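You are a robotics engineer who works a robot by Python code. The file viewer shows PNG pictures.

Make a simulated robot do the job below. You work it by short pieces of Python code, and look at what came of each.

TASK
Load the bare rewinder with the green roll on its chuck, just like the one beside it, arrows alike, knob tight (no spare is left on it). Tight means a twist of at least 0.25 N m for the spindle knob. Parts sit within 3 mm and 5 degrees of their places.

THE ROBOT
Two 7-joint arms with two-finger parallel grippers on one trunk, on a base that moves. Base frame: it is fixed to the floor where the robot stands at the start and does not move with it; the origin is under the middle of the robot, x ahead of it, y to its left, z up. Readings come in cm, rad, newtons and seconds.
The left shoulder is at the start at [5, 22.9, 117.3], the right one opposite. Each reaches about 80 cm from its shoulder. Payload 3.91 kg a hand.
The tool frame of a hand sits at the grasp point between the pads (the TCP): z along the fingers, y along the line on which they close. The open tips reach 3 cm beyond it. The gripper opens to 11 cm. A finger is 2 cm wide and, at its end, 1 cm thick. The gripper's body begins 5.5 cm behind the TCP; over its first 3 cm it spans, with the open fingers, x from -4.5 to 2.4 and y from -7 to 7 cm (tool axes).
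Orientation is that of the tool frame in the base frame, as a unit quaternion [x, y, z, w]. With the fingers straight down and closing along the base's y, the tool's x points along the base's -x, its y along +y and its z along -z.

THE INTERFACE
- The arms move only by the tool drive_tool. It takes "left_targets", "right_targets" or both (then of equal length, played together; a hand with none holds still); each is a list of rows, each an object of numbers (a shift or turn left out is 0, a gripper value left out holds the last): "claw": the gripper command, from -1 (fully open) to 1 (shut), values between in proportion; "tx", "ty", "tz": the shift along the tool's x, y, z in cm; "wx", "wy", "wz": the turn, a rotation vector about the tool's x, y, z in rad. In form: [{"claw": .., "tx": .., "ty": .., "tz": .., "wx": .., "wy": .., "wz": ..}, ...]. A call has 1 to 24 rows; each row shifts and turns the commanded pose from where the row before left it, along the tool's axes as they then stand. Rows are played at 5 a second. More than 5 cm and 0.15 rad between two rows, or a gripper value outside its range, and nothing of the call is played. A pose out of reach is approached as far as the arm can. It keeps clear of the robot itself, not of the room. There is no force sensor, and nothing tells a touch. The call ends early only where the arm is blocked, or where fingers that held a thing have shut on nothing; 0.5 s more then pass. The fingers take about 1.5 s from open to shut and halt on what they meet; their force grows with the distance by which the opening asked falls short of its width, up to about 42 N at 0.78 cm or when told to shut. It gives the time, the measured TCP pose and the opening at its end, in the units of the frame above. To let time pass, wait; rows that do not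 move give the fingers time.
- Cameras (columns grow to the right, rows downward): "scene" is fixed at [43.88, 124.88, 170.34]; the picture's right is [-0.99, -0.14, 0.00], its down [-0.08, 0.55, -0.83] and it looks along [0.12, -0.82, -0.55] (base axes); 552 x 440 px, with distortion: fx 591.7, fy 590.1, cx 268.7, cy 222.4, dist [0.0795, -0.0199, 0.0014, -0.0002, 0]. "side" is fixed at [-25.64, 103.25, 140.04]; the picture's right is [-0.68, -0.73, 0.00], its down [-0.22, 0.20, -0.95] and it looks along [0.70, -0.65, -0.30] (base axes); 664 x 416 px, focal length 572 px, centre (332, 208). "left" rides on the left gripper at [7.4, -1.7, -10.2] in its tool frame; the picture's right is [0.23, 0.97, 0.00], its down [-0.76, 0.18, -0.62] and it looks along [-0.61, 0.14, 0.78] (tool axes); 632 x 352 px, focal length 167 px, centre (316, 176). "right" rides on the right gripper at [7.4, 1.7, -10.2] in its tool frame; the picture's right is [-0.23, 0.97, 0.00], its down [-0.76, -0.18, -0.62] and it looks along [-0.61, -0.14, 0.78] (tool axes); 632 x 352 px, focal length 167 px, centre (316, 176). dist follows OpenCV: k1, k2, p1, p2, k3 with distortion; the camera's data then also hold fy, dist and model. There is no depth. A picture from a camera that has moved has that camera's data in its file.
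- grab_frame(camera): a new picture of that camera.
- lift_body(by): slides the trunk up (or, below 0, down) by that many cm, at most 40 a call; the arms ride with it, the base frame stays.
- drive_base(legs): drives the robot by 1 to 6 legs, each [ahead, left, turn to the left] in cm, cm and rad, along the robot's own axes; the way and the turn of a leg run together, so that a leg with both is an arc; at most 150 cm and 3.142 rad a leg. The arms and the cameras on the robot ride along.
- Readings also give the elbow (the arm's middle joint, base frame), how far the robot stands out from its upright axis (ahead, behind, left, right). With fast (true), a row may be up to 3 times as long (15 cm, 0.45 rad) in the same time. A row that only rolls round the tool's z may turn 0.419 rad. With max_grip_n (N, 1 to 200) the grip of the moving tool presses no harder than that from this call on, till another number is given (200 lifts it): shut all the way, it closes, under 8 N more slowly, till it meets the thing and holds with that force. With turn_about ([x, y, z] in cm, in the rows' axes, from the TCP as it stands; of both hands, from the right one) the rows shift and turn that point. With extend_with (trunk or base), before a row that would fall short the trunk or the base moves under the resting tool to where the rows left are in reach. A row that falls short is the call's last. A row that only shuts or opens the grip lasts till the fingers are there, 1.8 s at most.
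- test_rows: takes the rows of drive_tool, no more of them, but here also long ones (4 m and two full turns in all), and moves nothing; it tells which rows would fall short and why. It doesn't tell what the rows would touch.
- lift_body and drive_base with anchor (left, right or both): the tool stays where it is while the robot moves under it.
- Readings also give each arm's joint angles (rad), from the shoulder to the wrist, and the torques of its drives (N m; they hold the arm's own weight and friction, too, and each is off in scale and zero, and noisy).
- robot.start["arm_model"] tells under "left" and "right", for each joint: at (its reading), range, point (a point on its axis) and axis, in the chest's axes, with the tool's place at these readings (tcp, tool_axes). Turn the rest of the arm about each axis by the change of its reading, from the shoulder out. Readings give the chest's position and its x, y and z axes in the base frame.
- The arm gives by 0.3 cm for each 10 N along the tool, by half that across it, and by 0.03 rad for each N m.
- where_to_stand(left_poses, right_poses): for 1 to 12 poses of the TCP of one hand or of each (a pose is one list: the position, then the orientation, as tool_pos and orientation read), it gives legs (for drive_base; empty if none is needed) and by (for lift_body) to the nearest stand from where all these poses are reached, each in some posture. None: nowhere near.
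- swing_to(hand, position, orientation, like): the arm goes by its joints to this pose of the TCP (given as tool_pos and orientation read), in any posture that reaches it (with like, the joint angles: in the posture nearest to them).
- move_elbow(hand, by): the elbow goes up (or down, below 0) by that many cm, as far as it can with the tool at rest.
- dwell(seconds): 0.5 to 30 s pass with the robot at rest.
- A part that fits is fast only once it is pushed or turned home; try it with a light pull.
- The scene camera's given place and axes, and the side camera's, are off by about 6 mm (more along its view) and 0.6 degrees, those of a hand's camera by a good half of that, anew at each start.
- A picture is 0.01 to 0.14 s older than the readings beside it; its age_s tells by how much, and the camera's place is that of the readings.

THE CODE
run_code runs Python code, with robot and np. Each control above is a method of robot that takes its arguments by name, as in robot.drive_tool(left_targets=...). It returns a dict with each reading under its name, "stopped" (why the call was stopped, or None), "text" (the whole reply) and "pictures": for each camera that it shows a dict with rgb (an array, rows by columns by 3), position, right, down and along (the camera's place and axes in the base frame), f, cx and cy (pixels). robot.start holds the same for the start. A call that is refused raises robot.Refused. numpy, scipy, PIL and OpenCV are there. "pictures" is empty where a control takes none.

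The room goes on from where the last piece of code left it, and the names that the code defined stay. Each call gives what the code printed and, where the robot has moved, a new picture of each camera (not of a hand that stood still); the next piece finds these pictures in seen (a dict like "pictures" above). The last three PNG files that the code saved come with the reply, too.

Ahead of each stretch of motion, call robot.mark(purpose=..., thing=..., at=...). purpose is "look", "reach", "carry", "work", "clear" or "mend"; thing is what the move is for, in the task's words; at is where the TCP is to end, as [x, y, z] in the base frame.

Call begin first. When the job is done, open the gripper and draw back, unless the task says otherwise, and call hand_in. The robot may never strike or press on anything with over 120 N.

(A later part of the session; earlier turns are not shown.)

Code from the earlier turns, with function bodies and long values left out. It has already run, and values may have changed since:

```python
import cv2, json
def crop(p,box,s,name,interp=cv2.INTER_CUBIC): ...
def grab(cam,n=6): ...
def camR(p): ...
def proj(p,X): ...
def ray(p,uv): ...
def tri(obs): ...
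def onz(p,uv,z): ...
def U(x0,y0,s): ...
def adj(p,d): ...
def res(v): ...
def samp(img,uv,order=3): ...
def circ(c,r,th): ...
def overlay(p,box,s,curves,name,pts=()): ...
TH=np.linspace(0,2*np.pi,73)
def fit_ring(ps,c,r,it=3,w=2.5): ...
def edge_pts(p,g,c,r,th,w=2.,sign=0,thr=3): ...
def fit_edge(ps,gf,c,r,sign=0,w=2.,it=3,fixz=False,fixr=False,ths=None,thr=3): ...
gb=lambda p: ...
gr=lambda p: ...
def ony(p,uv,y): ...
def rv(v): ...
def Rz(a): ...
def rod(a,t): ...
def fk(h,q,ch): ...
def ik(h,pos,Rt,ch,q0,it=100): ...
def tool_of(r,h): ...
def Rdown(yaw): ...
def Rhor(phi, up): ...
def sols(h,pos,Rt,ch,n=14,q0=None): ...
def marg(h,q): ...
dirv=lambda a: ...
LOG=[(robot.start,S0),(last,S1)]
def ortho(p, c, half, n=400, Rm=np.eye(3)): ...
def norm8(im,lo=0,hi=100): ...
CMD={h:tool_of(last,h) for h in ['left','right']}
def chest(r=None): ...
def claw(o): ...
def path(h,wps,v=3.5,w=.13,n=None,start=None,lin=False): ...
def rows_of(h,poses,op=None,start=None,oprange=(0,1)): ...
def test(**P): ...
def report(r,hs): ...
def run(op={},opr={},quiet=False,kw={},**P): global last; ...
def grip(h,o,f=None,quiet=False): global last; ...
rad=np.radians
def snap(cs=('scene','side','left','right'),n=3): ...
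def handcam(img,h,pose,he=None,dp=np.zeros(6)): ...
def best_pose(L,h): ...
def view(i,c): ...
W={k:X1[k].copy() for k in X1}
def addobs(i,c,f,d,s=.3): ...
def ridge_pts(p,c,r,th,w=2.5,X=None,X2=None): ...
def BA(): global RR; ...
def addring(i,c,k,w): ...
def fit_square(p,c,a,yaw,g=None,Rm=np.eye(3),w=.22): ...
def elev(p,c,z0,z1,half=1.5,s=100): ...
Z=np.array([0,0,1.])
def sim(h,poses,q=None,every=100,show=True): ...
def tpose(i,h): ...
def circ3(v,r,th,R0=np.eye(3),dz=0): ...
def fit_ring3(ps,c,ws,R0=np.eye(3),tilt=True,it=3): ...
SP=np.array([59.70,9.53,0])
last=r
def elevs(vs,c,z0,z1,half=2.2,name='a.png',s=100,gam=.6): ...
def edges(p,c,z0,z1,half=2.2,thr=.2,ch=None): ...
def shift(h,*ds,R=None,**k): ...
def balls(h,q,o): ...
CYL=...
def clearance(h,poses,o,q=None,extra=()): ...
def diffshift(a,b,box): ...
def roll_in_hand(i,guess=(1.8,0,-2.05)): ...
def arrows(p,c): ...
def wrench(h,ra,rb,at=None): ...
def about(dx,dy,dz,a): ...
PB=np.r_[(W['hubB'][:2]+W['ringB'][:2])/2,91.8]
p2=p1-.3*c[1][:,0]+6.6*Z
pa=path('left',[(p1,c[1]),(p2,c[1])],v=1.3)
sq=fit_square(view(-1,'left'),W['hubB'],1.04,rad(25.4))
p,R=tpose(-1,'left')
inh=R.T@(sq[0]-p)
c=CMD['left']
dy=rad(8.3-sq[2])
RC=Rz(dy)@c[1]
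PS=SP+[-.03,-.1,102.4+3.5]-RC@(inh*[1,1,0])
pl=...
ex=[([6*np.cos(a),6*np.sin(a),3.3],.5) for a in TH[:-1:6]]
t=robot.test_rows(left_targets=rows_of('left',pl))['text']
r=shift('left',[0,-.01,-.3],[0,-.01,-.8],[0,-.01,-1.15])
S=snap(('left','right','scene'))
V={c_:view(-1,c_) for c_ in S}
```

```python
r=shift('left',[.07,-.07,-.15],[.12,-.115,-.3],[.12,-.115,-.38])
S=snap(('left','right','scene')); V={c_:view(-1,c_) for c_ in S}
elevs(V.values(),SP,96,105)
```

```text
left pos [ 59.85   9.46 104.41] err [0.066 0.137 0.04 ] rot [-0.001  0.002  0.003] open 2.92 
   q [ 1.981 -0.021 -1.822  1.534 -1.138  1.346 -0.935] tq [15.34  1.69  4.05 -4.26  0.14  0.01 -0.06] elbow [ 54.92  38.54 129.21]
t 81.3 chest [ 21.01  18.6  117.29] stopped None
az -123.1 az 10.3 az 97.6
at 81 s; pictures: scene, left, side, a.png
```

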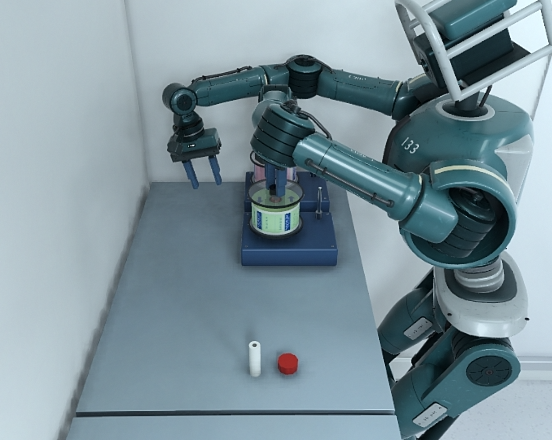

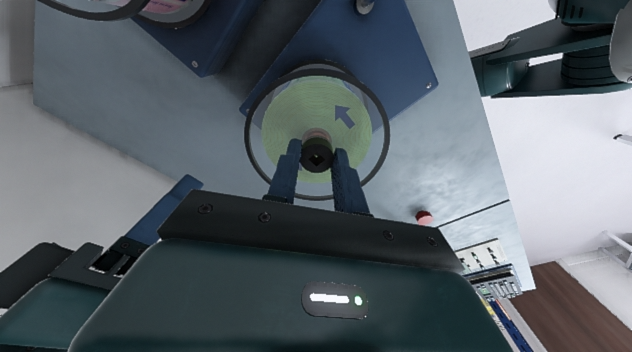

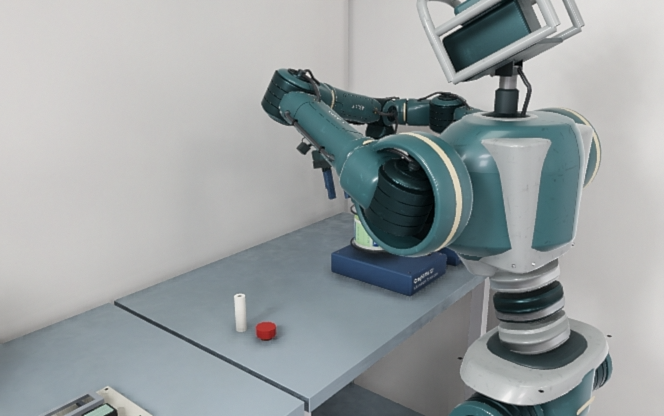

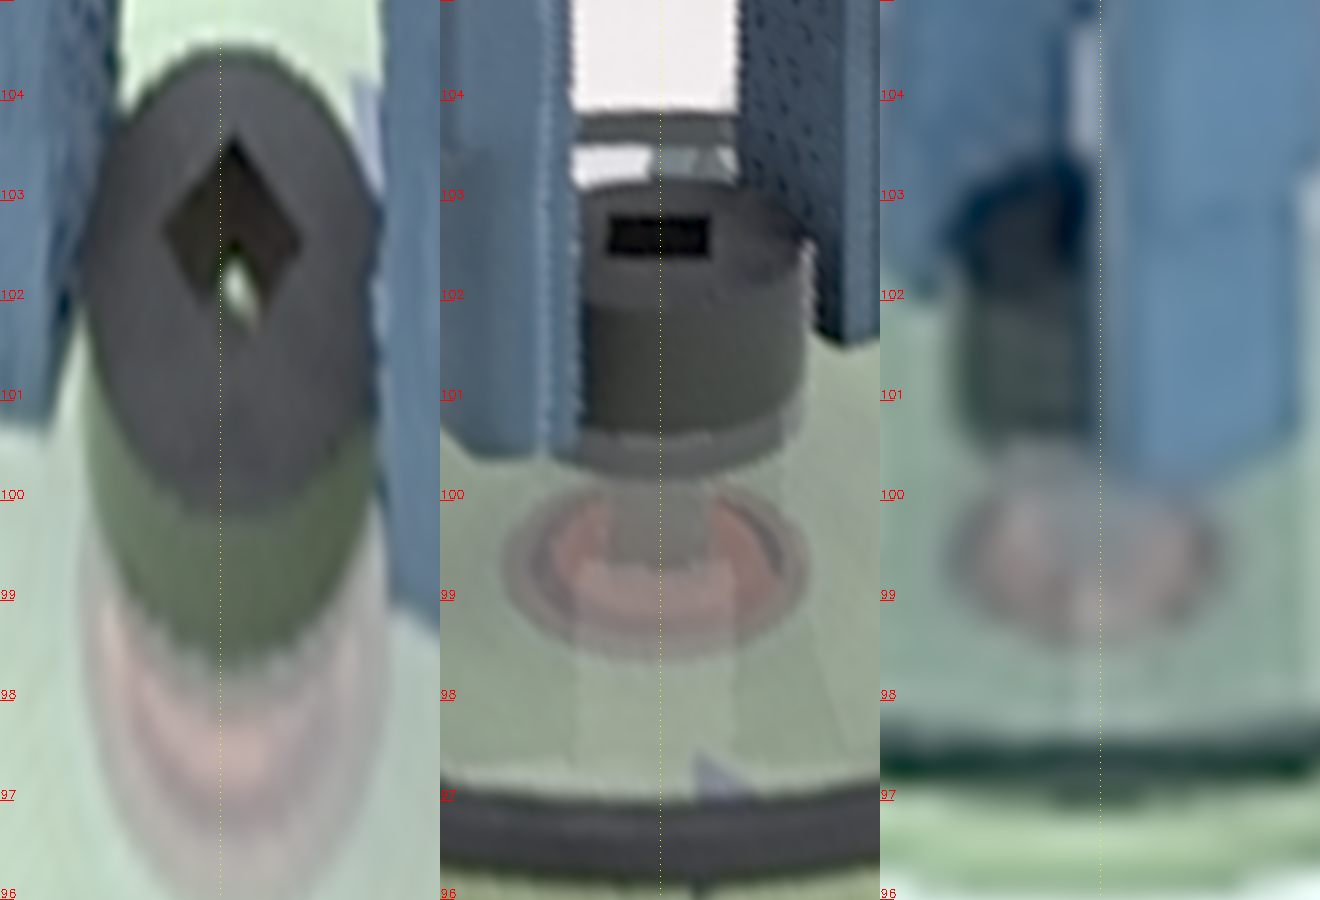

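```python
rfree=last
r=shift('left',[0,0,-.15],[0,0,-.3],[0,0,-.45],[0,0,-.6],[0,0,-.7]); F=wrench('left',rfree,r)[0]*100; print(F)
S=snap(('left','right')); ds=diffshift(LOG[-2][1]['left'],LOG[-1][1]['left'],(302,160,331,176)); print(ds)
im,az,a,z=elev(view(-1,'right'),SP,101,103.5,.4); zt=z[np.convolve(im.mean((1,2)),np.ones(41),'same')[25:-25].argmin()+25]; print('hub top',zt)
if F[2]>-5 and zt<102.15:
    r=shift('left',[0,0,-.3],[0,0,-.6],[0,0,-.85],[0,0,-1.0]); print(wrench('left',rfree,r)[0]*100)
S=snap(('left','right','scene')); V={c_:view(-1,c_) for c_ in S}
elevs(V.values(),SP,96,105)
```

```text
left pos [ 59.87   9.41 103.5 ] err [ 0.086  0.087 -0.17 ] rot [-0.001  0.002  0.003] open 2.92 
   q [ 1.969 -0.023 -1.831  1.541 -1.15   1.332 -0.93 ] tq [15.49  2.11  3.91 -3.94  0.04 -0.15 -0.03] elbow [ 55.22  38.75 128.7 ]
t 82.6 chest [ 21.    18.6  117.29] stopped None
[ 0.629 -0.495 -0.502]
(0.976, array([-0.082,  0.023]), 0.98)
hub top 102.04499999999926
left pos [ 59.83   9.47 102.9 ] err [0.046 0.147 0.23 ] rot [-0.004 -0.001  0.006] open 2.92 
   q [ 1.957 -0.026 -1.841  1.545 -1.166  1.318 -0.923] tq [13.1   0.54  2.48 -2.42  0.22 -0.44 -0.01] elbow [ 55.05  38.38 128.73]
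t 83.6 chest [ 20.96  18.62 117.31] stopped None
[-0.429 -2.13  -7.582]
az -122.9 az 10.4 az 97.6
at 84 s; pictures: scene, left, side, a.png
```

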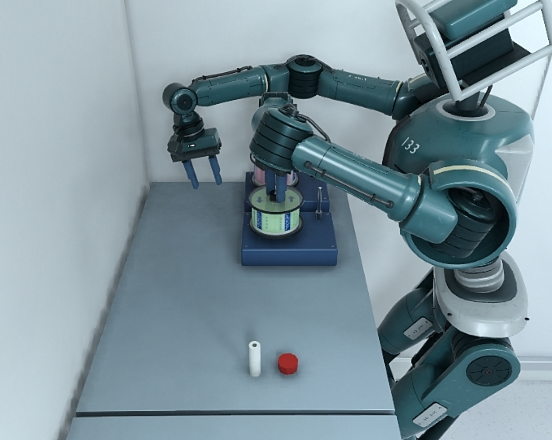

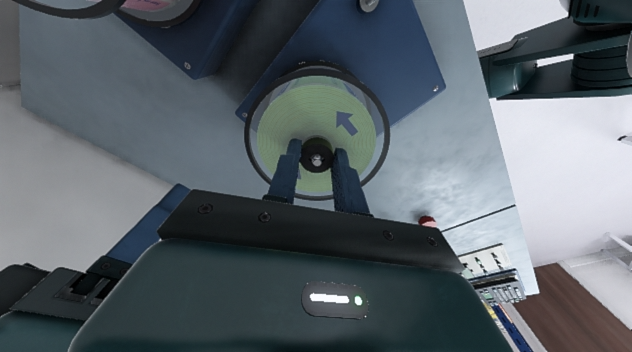

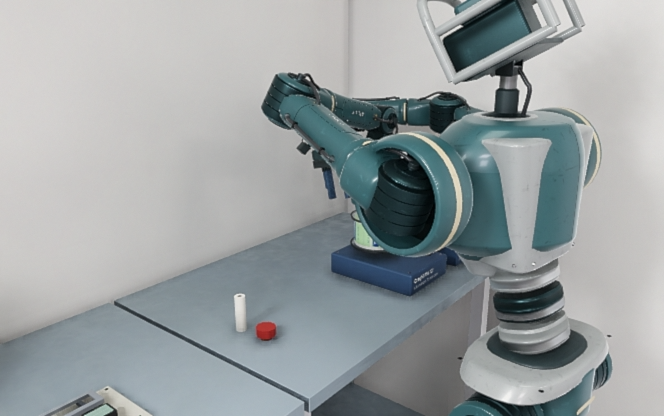

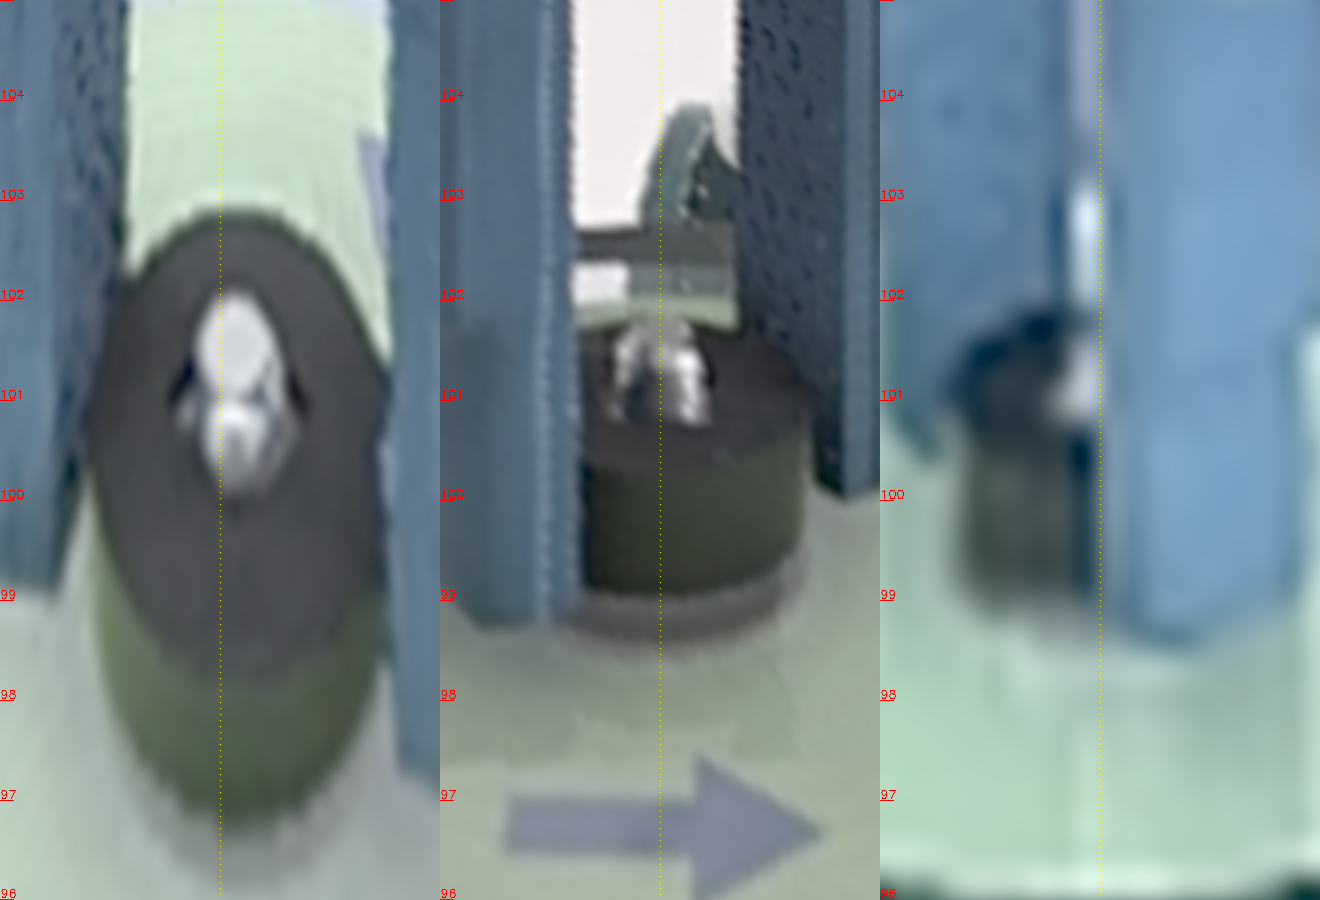

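```python
CYL['stack']=(SP+99.75*Z,6.5); CYL['rollS']=(SP+101.05*Z,1.5)
PIN=np.r_[(W['pin_top'][:2]+W['pincol'][:2])/2,0]; print(W['roller'],PIN,W['pin_top'],W['pincol'],W['knob'])
c=CMD['left']; RW=Rdown(rad(35)); PW=np.r_[W['roller'][:2]+[0,-.12],97.3]
pl=path('left',[(c[0]+[0,.3,3.2],c[1]),([58.7,32,104],RW),(PW,RW)],v=4)
print(len(pl)); sim('left',pl); q=clearance('left',pl,4.6); test(left=pl)
for yw in (-40,-15,15,45):
    st=(PW-4.6*Z,RW); RP=Rdown(rad(yw))
    p2=path('left',[(st[0]+[-1,-2,7],RW),([51,22,106.5],Rdown(rad(yw*.7+10))),(PIN+[0,3,108],RP),(PIN+107*Z,RP)],start=st)+[(PIN+99.4*Z,RP)]
    print(yw); sim('left',p2,q); clearance('left',p2[4:],2,sim('left',p2[:4],q,show=False)); test(left=[pl[2],pl[-1],st]+p2[1::2]+p2[-2:])
```

```text
[58.162 49.412 93.   ] [50.073  3.038  0.   ] [50.073  3.023 99.505] [50.074  3.053 92.777] [52.245 47.816 88.312]
13
12 [58.2 49.3 97.3] [ 2.02  1.24 -2.12  2.13 -1.52  1.4  -1.68] elb [ 37.2  70.2 121.4] wr [ 58.2  49.3 116.3]
  margins [0.91 0.38 0.45 0.36 1.35 0.6  1.32] bad 0
{'roller': (1.7, 12, 4), 'spindle': (1.2, 0, 4), 'stack': (1.9, 0, 4), 'rollS': (1.0, 0, 4)}
every row is in reach
-40
17 [50.1  3.  99.4] [ 1.9  -0.25 -1.78  1.6  -1.25  1.28 -2.06] elb [ 54.2  31.7 126.4] wr [ 50.1   3.  118.4]
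  margins [0.86 0.15 0.41 0.22 1.29 0.55 0.9 ] bad 0
{'other': (2.0, 12, 9), 'stack': (2.4, 13, 4), 'pin': (-0.6, 13, 0)}
every row is in reach
-15
17 [50.1  3.  99.4] [ 1.93 -0.26 -1.8   1.6  -1.22  1.25 -1.64] elb [ 53.9  31.6 127.2] wr [ 50.1   3.  118.4]
  margins [0.85 0.15 0.41 0.22 1.29 0.55 1.32] bad 0
{'other': (2.0, 12, 9), 'stack': (2.8, 13, 4), 'pin': (-0.6, 13, 0)}
every row is in reach
15
17 [50.1  3.  99.4] [ 1.96 -0.26 -1.83  1.6  -1.18  1.22 -1.13] elb [ 53.4  31.3 128. ] wr [ 50.1   3.  118.4]
  margins [0.85 0.14 0.41 0.22 1.29 0.55 1.35] bad 0
{'other': (-0.6, 12, 29), 'stack': (3.5, 13, 4), 'pin': (-0.6, 13, 1)}
every row is in reach
45
17 [50.1  3.  99.4] [ 2.   -0.27 -1.86  1.6  -1.14  1.18 -0.62] elb [ 53.   31.1 129. ] wr [ 50.1   3.  118.4]
  margins [0.83 0.13 0.41 0.22 1.29 0.55 1.35] bad 0
{'other': (-3.3, 12, 29), 'stack': (3.7, 13, 0), 'pin': (-0.6, 13, 1)}
left hand would fall short: row 11, 12, 13 (row 11: the arm would meet the other arm; short by 0.4 cm and 0.0 rad; another posture of the arm reaches the last pose; with extend_with the robot looks for a place from which the rows are in reach)
at 84 s; pictures: scene, side
```

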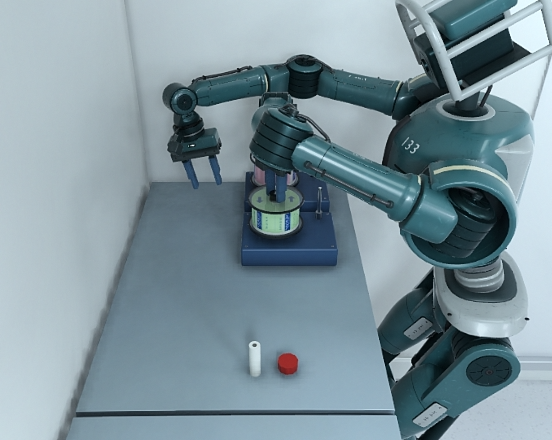

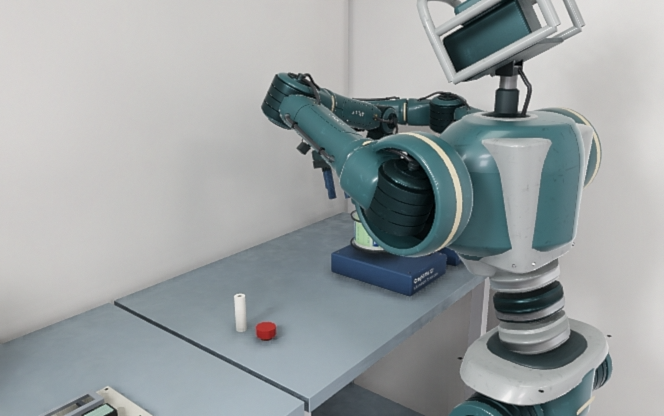

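```python
RW=Rdown(rad(25))
pl=path('left',[(c[0]+[0,.3,3.4],c[1]),([58.7,32,104],RW),(PW,RW)],v=3.6)
robot.mark(purpose="clear",thing="upper flange",at=(c[0]+[0,0,3.4]).tolist())
r=grip('left',4.6,quiet=True)
robot.mark(purpose="reach",thing="white guide roller",at=[PW[0],PW[1],92.7])
pl=[(c[0]+1.5*Z,c[1]),(c[0]+3*Z,c[1])]+path('left',[([58.7,30,105],RW),(PW,RW)],start=(c[0]+3*Z,c[1]),v=3.8)
r=run(left=pl)
S=snap(); V={c_:view(-1,c_) for c_ in S}
crop(S['left'],(230,40,400,190),7,'a.png',cv2.INTER_LANCZOS4)
v=fit_edge([V['left']],gr,W['roller'],.42,1,w=3,fixz=True); p,R=tpose(-1,'left'); print(v,fit_edge([V['left']],gr,v[0][:3],1,-1,w=2,fixz=True),R.T@(v[0][:3]-p))
crop(S['right'],(20,0,300,200),5,'b.png',cv2.INTER_LANCZOS4)
```

```text
left pos [58.13 49.34 97.19] err [-0.032  0.048 -0.11 ] rot [ 0.001 -0.004  0.003] open 4.61 
   q [ 1.974  1.262 -2.066  2.142 -1.531  1.412 -1.85 ] tq [10.72 -2.93  3.89 -1.12  0.11  0.11 -0.01] elbow [ 37.37  70.17 120.58]
t 87.6 chest [ 21.    18.6  117.31] stopped None
(array([58.158, 49.375, 93.   ,  0.4  ]), 0.084, 72) (array([58.155, 49.386, 93.   ,  1.005]), 0.546, 66) [-0.02   0.001  4.205]
at 88 s; pictures: scene, left, side, a.png, b.png
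```

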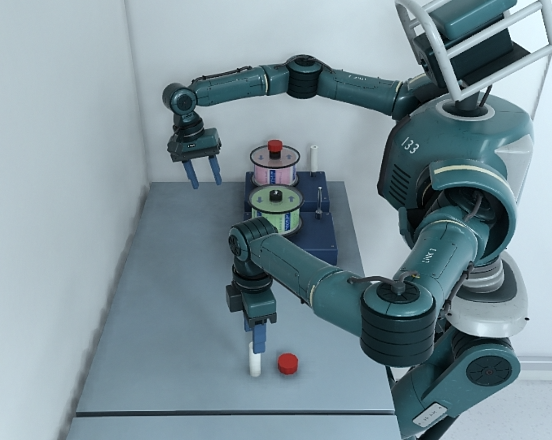

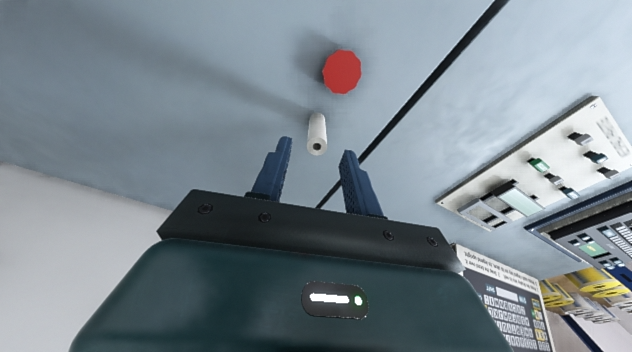

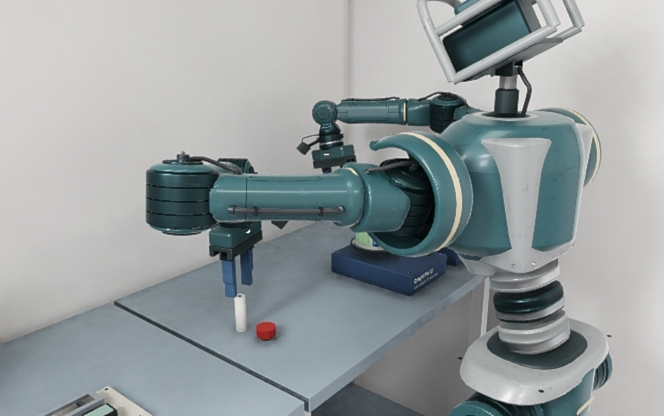

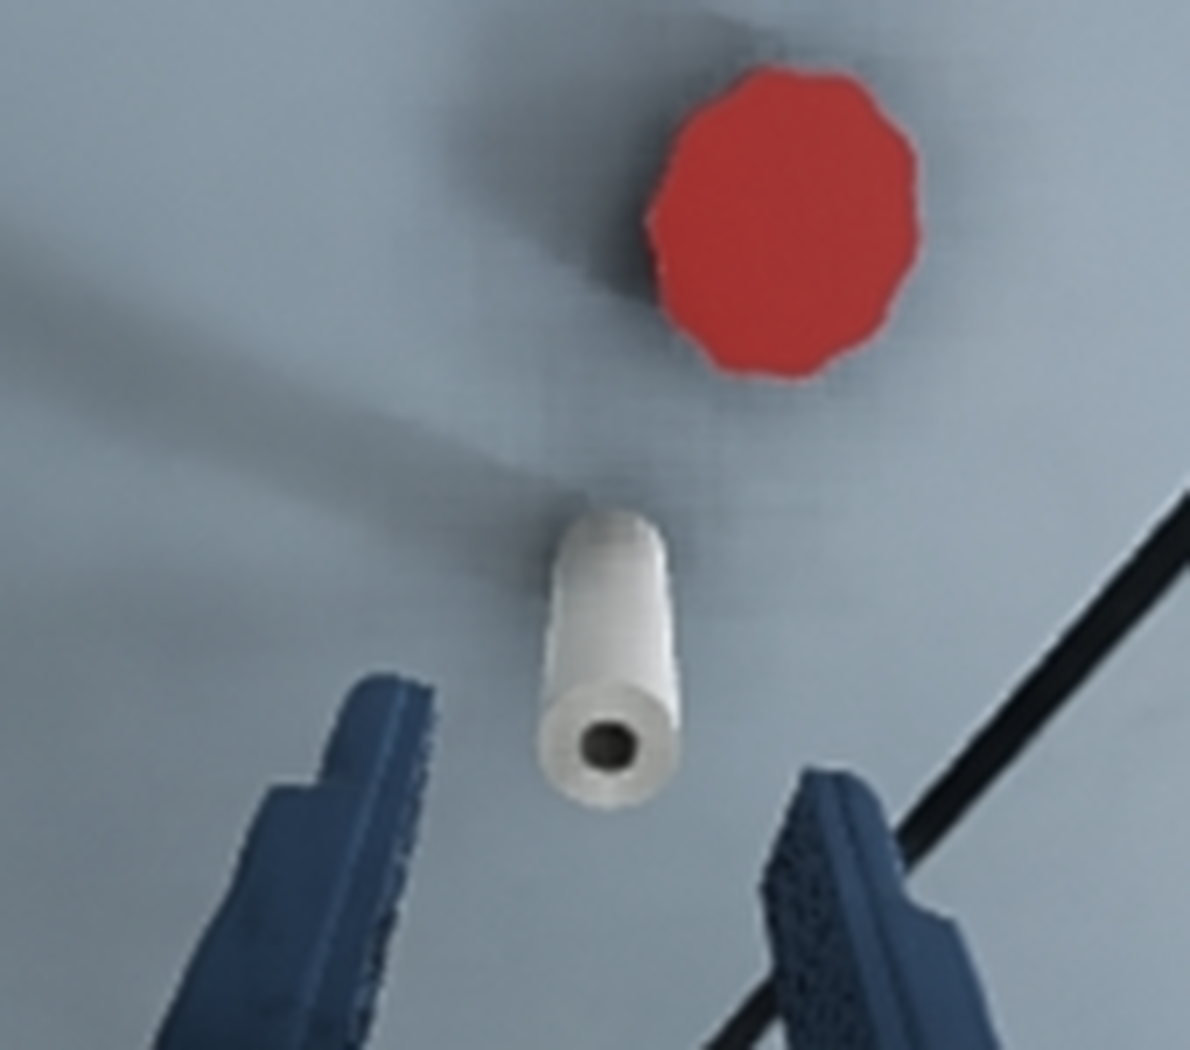

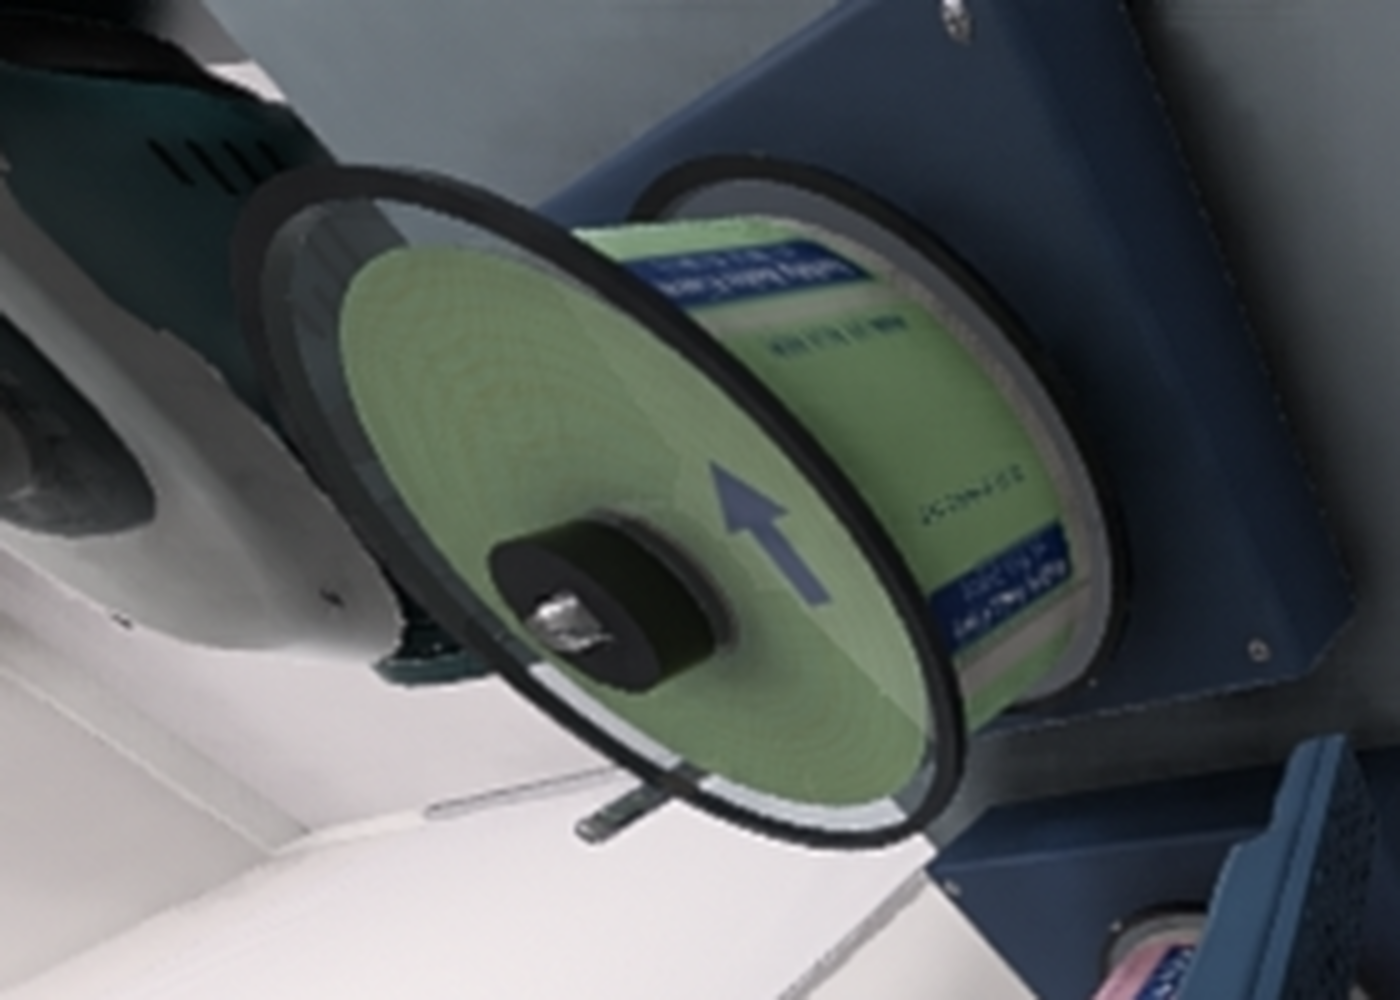

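```python
iK=len(LOG)-1
c=CMD['left']
r=run(left=path('left',[(c[0]+[0,0,-4.5],c[1])],v=1.5),op={'left':3.0},opr={'left':(.3,1)},quiet=True)
r=grip('left',0,14)
S=snap(('left',)); v=fit_edge([view(-1,'left')],gr,W['roller'],.4,1,w=3,fixz=True); p,R=tpose(-1,'left'); inh=R.T@(v[0][:3]-p); print(v,inh)
CYL.pop('roller'); c=CMD['left']; RP=Rdown(rad(-25)); PP=PIN+[-.08,-.1,107.0]
pl=path('left',[(c[0]+[-1,-2,7],RW),([50.8,22,107.3],Rdown(rad(-10))),(PP+[0,3,1.2],RP),(PP,RP)],v=3.6)
clearance('left',pl,2,extra=[([0,0,5.8],1)]); t=robot.test_rows(left_targets=rows_of('left',pl+[(PP-7.4*Z,RP)]))['text']; print(t)
if t.startswith('every') and 1.7<last['left_opening']<2.1 and np.abs(inh[:2]).max()<.3:
    robot.mark(purpose="carry",thing="white guide roller, onto its pin",at=(PP-7.4*Z).tolist())
    r=run(left=pl)
    S=snap(('left','right','scene')); V={c_:view(-1,c_) for c_ in S}
    elevs(V.values(),PIN,92,105,s=90)
```

```text
left pos [58.18 49.42 92.76] err [ 0.018  0.128 -0.04 ] rot [ 0.002 -0.002  0.001] open 1.93 
   q [ 1.918  1.234 -2.162  2.119 -1.613  1.288 -1.84 ] tq [10.39 -2.03  3.75 -0.83  0.13 -0.02 -0.03] elbow [ 38.01  70.06 120.14]
t 89.9 chest [ 21.16  18.55 117.3 ] stopped None
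(array([58.132, 49.416, 93.   ,  0.41 ]), 0.094, 72) [ 0.082 -0.037 -0.287]
{'table': (1.9, 0, 43), 'other': (1.9, 15, 19), 'knob': (2.9, 0, 43), 'stack': (3.1, 12, 43), 'pin': (0.7, 15, 43)}
every row is in reach
left pos [ 50.09   2.92 107.01] err [ 0.097 -0.018  0.01 ] rot [0.    0.    0.003] open 1.93 
   q [ 2.026 -0.218 -1.656  1.567 -1.119  1.401 -1.841] tq [12.56  3.57  3.88 -3.91  0.06 -0.14  0.  ] elbow [ 53.09  32.5  130.21]
t 93.5 chest [ 21.15  18.59 117.37] stopped None
az 169.2 az 18.7 az 92.7
at 94 s; pictures: scene, left, side, a.png
```

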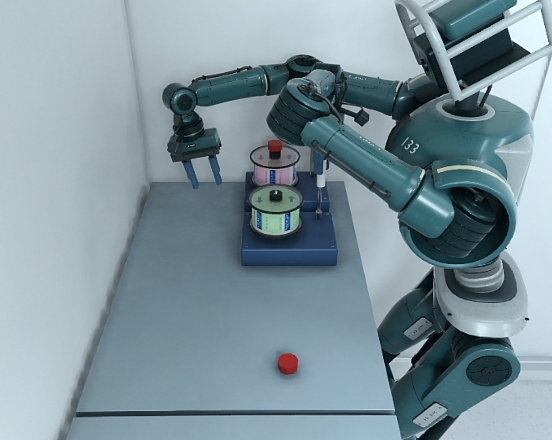

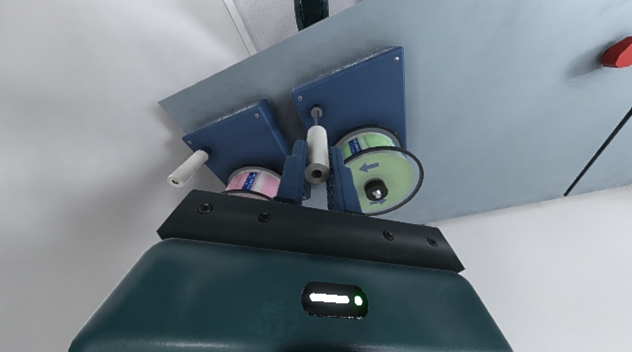

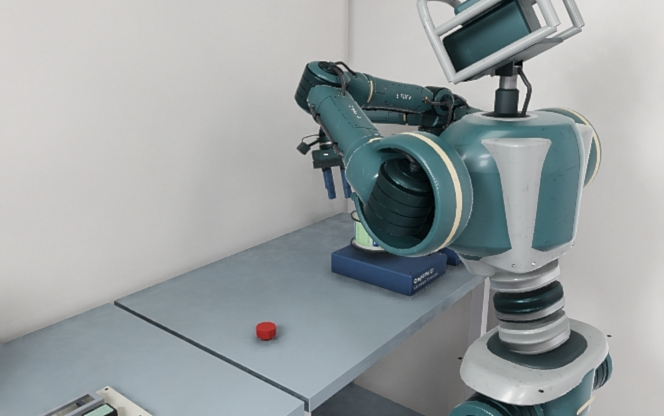

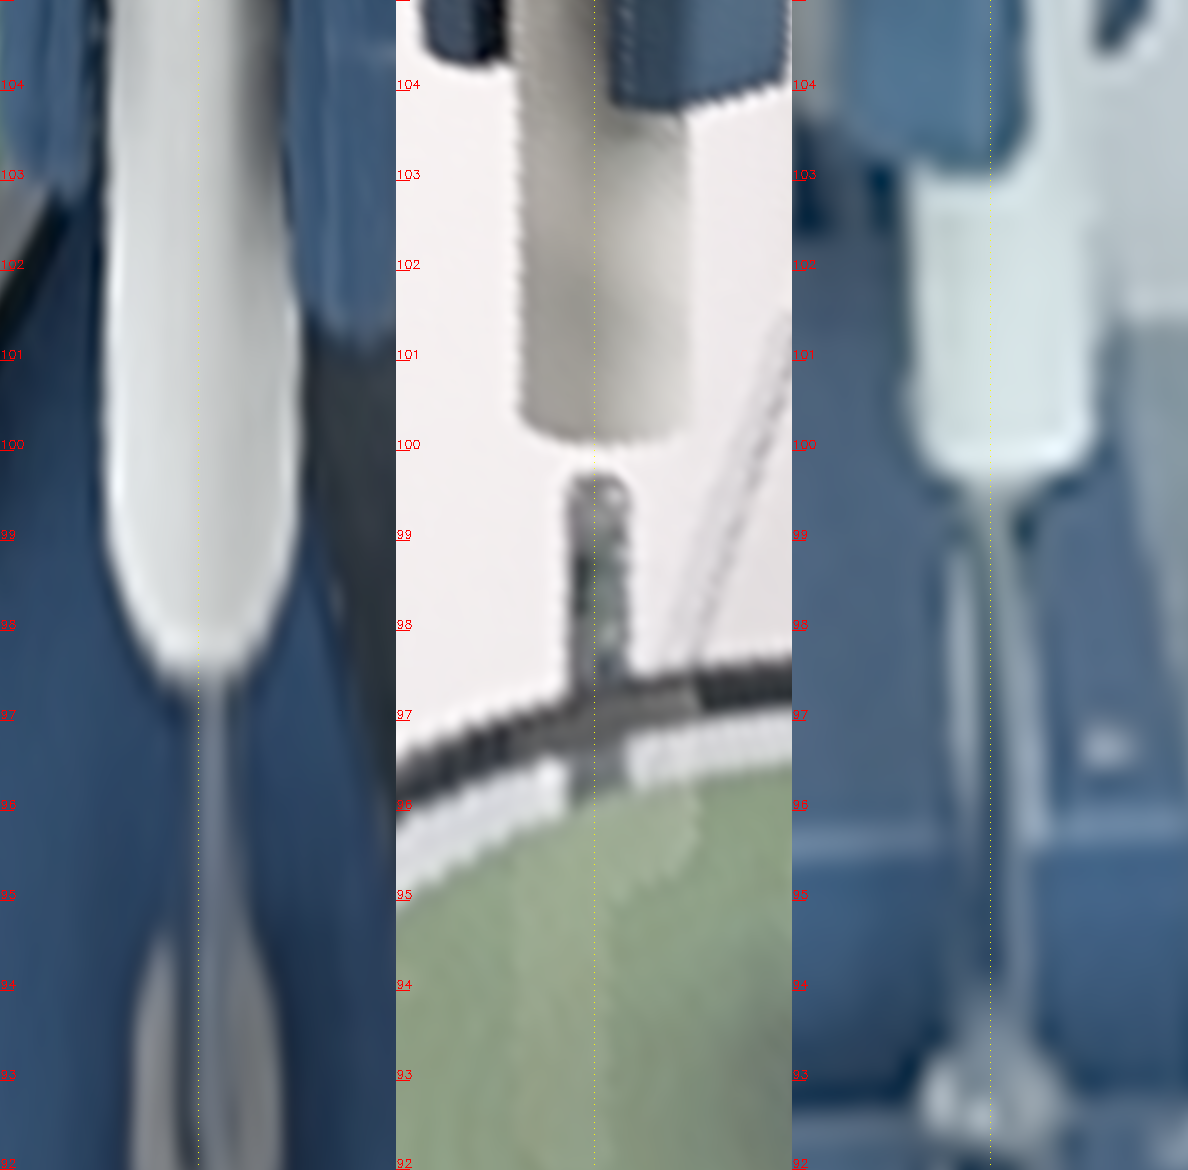

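```python
r=shift('left',[.09,-.04,-.2],[.135,-.06,-.38],[.135,-.06,-.48])
S=snap(('left','right','scene')); V={c_:view(-1,c_) for c_ in S}
elevs(V.values(),PIN,92,105,s=90)
def show_pin():
    print('L',edges(V['left'],PIN,99.3,100.5,1.4,.4),edges(V['left'],PIN,92.3,93,1.4,.4))
    print('R',edges(V['right'],PIN,100.3,101.5,1.4,.15),edges(V['right'],PIN,97.8,99,.7,.4))
    print('S',edges(V['scene'],PIN,100,101.2,1.4,.4),edges(V['scene'],PIN,96.2,98.3,1.,.3),edges(V['scene'],PIN,92.6,92.9,1.2,.3))
show_pin()
```

```text
left pos [ 50.12   2.98 106.47] err [-0.008  0.102 -0.05 ] rot [-0.    -0.002  0.003] open 1.93 
   q [ 2.018 -0.218 -1.667  1.576 -1.129  1.388 -1.838] tq [12.58  2.76  3.83 -3.86  0.1  -0.08 -0.02] elbow [ 53.4   32.46 130.12]
t 94.4 chest [ 21.15  18.59 117.37] stopped None
az 168.7 az 18.7 az 92.7 
L [(-1.043, 96), (1.042, -81)] [(-0.733, 22), (-0.283, -31), (-0.088, 17), (0.432, 19), (0.867, -33)]
R [(-0.853, -71), (1.047, 18)] [(-0.302, -97), (0.398, 85)]
S [(-0.898, 31), (1.107, -60)] [(-0.432, 25), (-0.147, -28), (0.143, 21), (0.568, -20)] [(-0.718, 37), (-0.413, -17), (0.757, -16)]
at 94 s; pictures: scene, left, side, a.png
```

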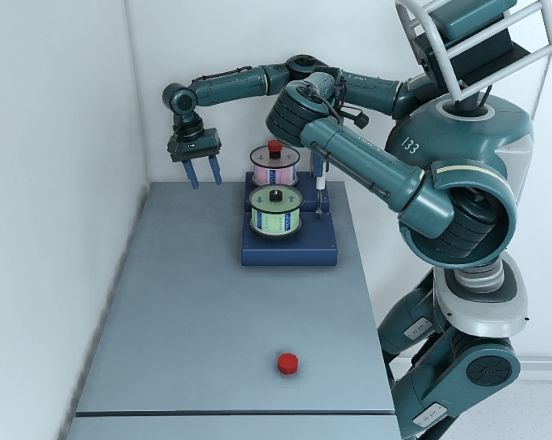

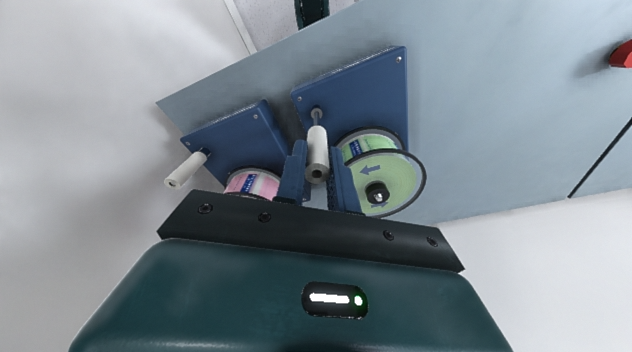

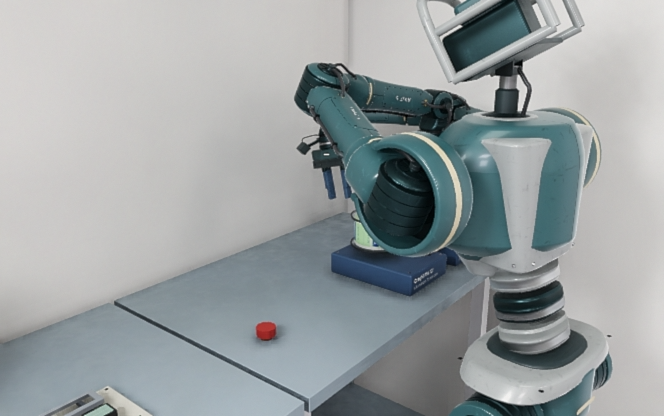

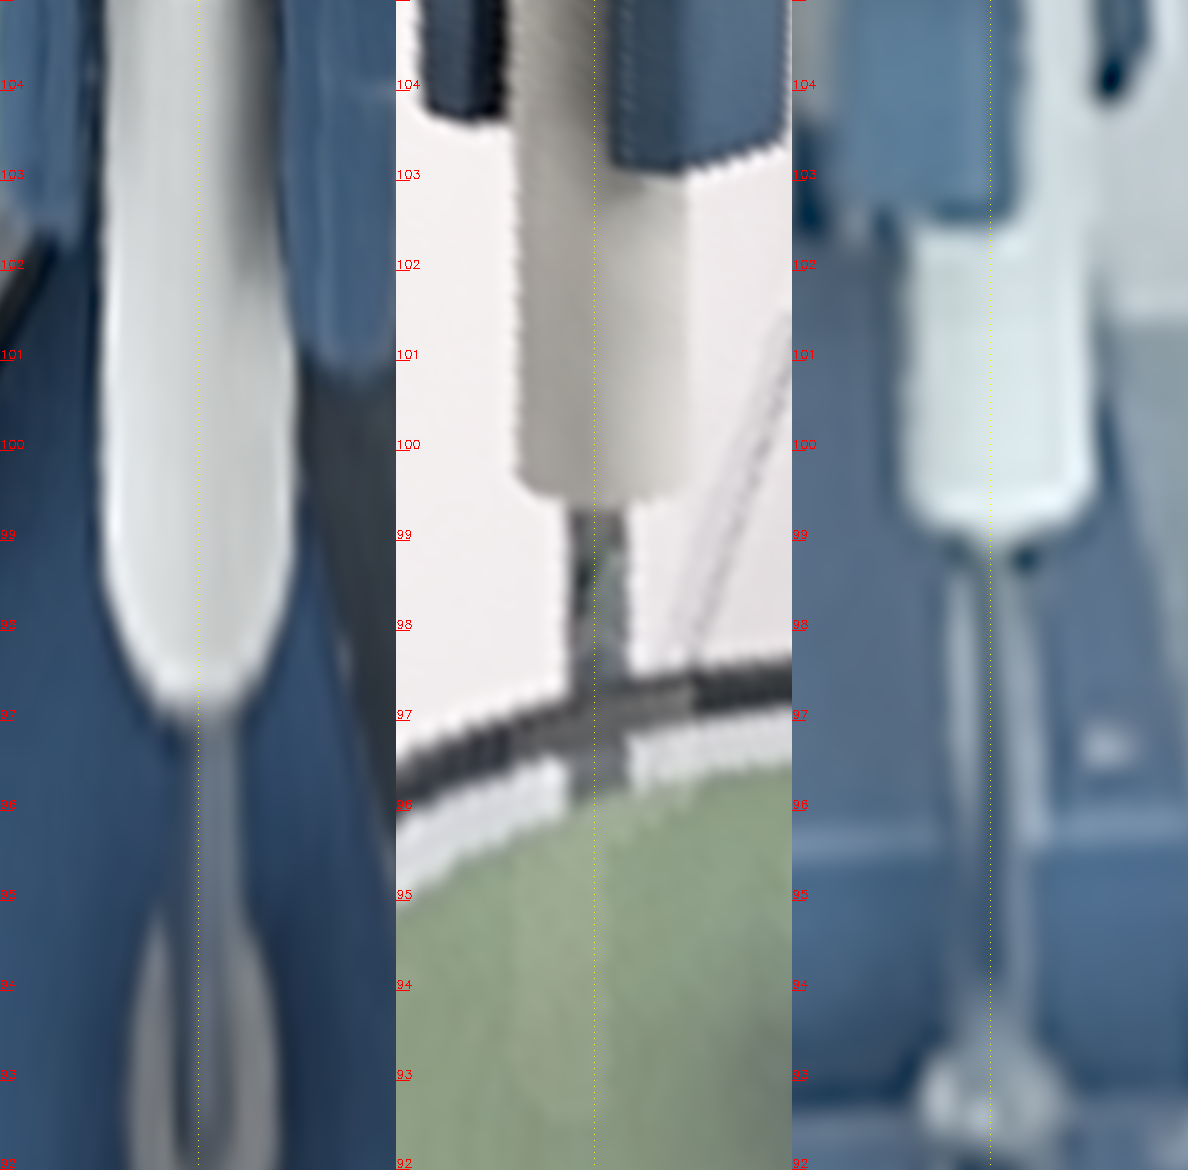

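```python
rfree=last
r=shift('left',[.045,-.05,0],[.045,-.05,-.12],[.045,-.05,-.3],[.045,-.05,-.5],[.045,-.05,-.7]); print(wrench('left',rfree,r)[0]*100)
S=snap(('left','right','scene')); V={c_:view(-1,c_) for c_ in S}
elevs(V.values(),PIN,95,105,s=90); show_pin()
print(diffshift(LOG[-2][1]['left'],LOG[-1][1]['left'],(307,164,328,183)))
```

```text
left pos [ 50.13   3.   105.7 ] err [-0.043  0.172 -0.12 ] rot [0.001 0.004 0.003] open 1.93 
   q [ 2.004 -0.223 -1.679  1.569 -1.138  1.381 -1.84 ] tq [12.68  2.75  3.89 -5.14 -0.21 -0.27 -0.01] elbow [ 53.38  32.51 129.89]
t 95.9 chest [ 21.13  18.6  117.37] stopped None
[ 1.571 -1.489  0.197]
az 169.4 az 18.7 az 92.7 
L [(-0.938, 103), (1.162, -83)] [(-0.728, 27), (-0.178, -24), (0.037, 13), (0.267, -18), (0.527, 31), (0.932, -24)]
R [(-0.968, -71), (0.937, 23)] [(-0.322, -71), (0.393, 67)]
S [(-0.998, 59), (1.087, -67), (1.392, 30)] [(-0.422, 18), (-0.147, -22), (0.153, 21), (0.573, -20)] [(-0.718, 37), (-0.413, -17), (0.762, -16)]
(0.995, array([-0.085,  0.052]), -0.03)
at 96 s; pictures: scene, left, side, a.png
```

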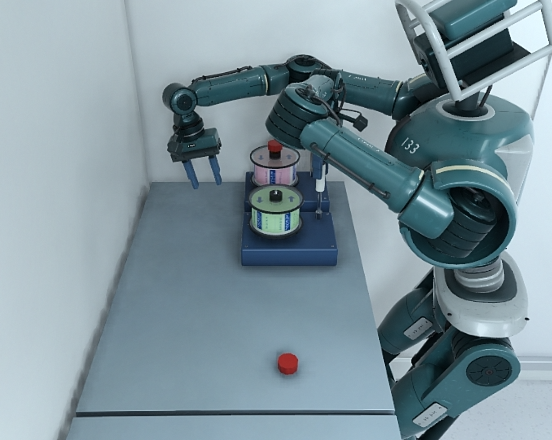

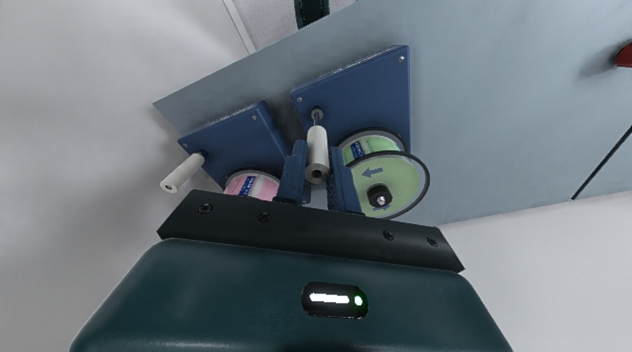

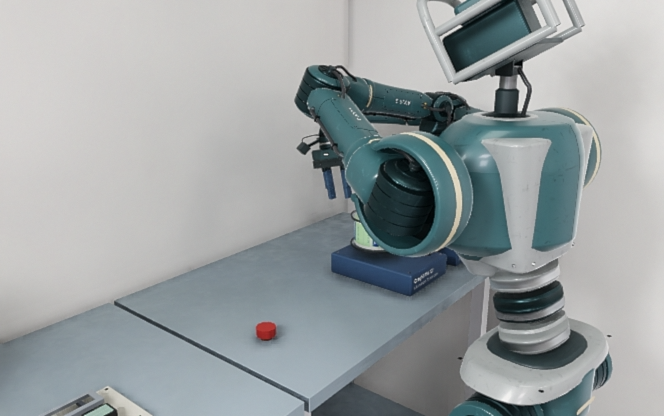

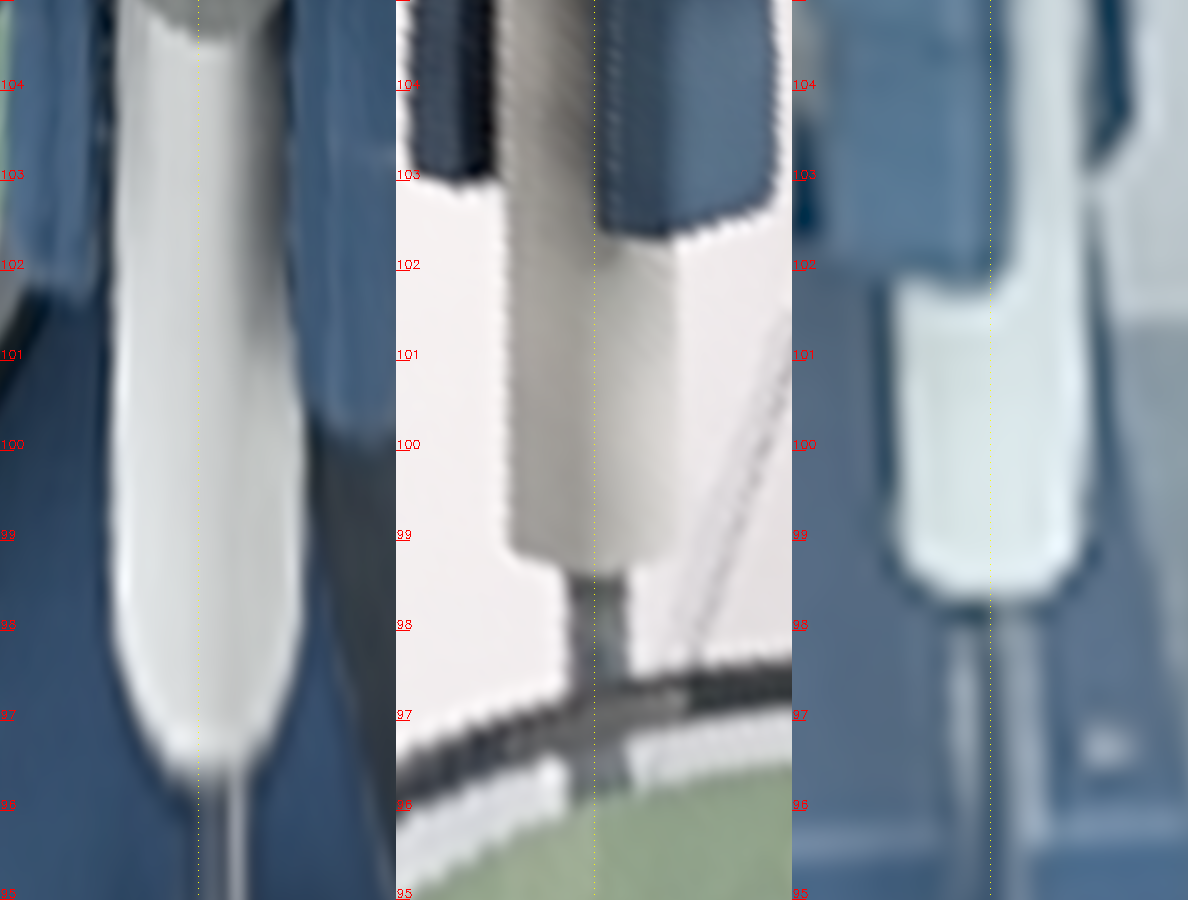

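```python
c=CMD['left']
r=run(left=path('left',[(c[0]+[-.03,.04,-6.22],c[1])],v=.8)); print(wrench('left',rfree,r)[0]*100)
S=snap(('left','right','scene')); V={c_:view(-1,c_) for c_ in S}
elevs(V.values(),PIN,90,102,s=90)
print(diffshift(LOG[-2][1]['left'],LOG[-1][1]['left'],(307,164,328,183)))
```

```text
left pos [50.23  2.92 99.52] err [ 0.087  0.052 -0.08 ] rot [-0.    -0.002  0.003] open 1.93 
   q [ 1.922 -0.255 -1.798  1.606 -1.227  1.258 -1.803] tq [12.24  1.87  3.23 -3.34  0.09 -0.01 -0.03] elbow [ 54.01  31.57 127.1 ]
t 98.1 chest [ 21.12  18.61 117.41] stopped None
[-0.307  0.187 -2.309]
az 169.3 az 18.7 az 92.7 
(0.938, array([-0.076,  0.212]), -2.31)
at 98 s; pictures: scene, left, side, a.png
```

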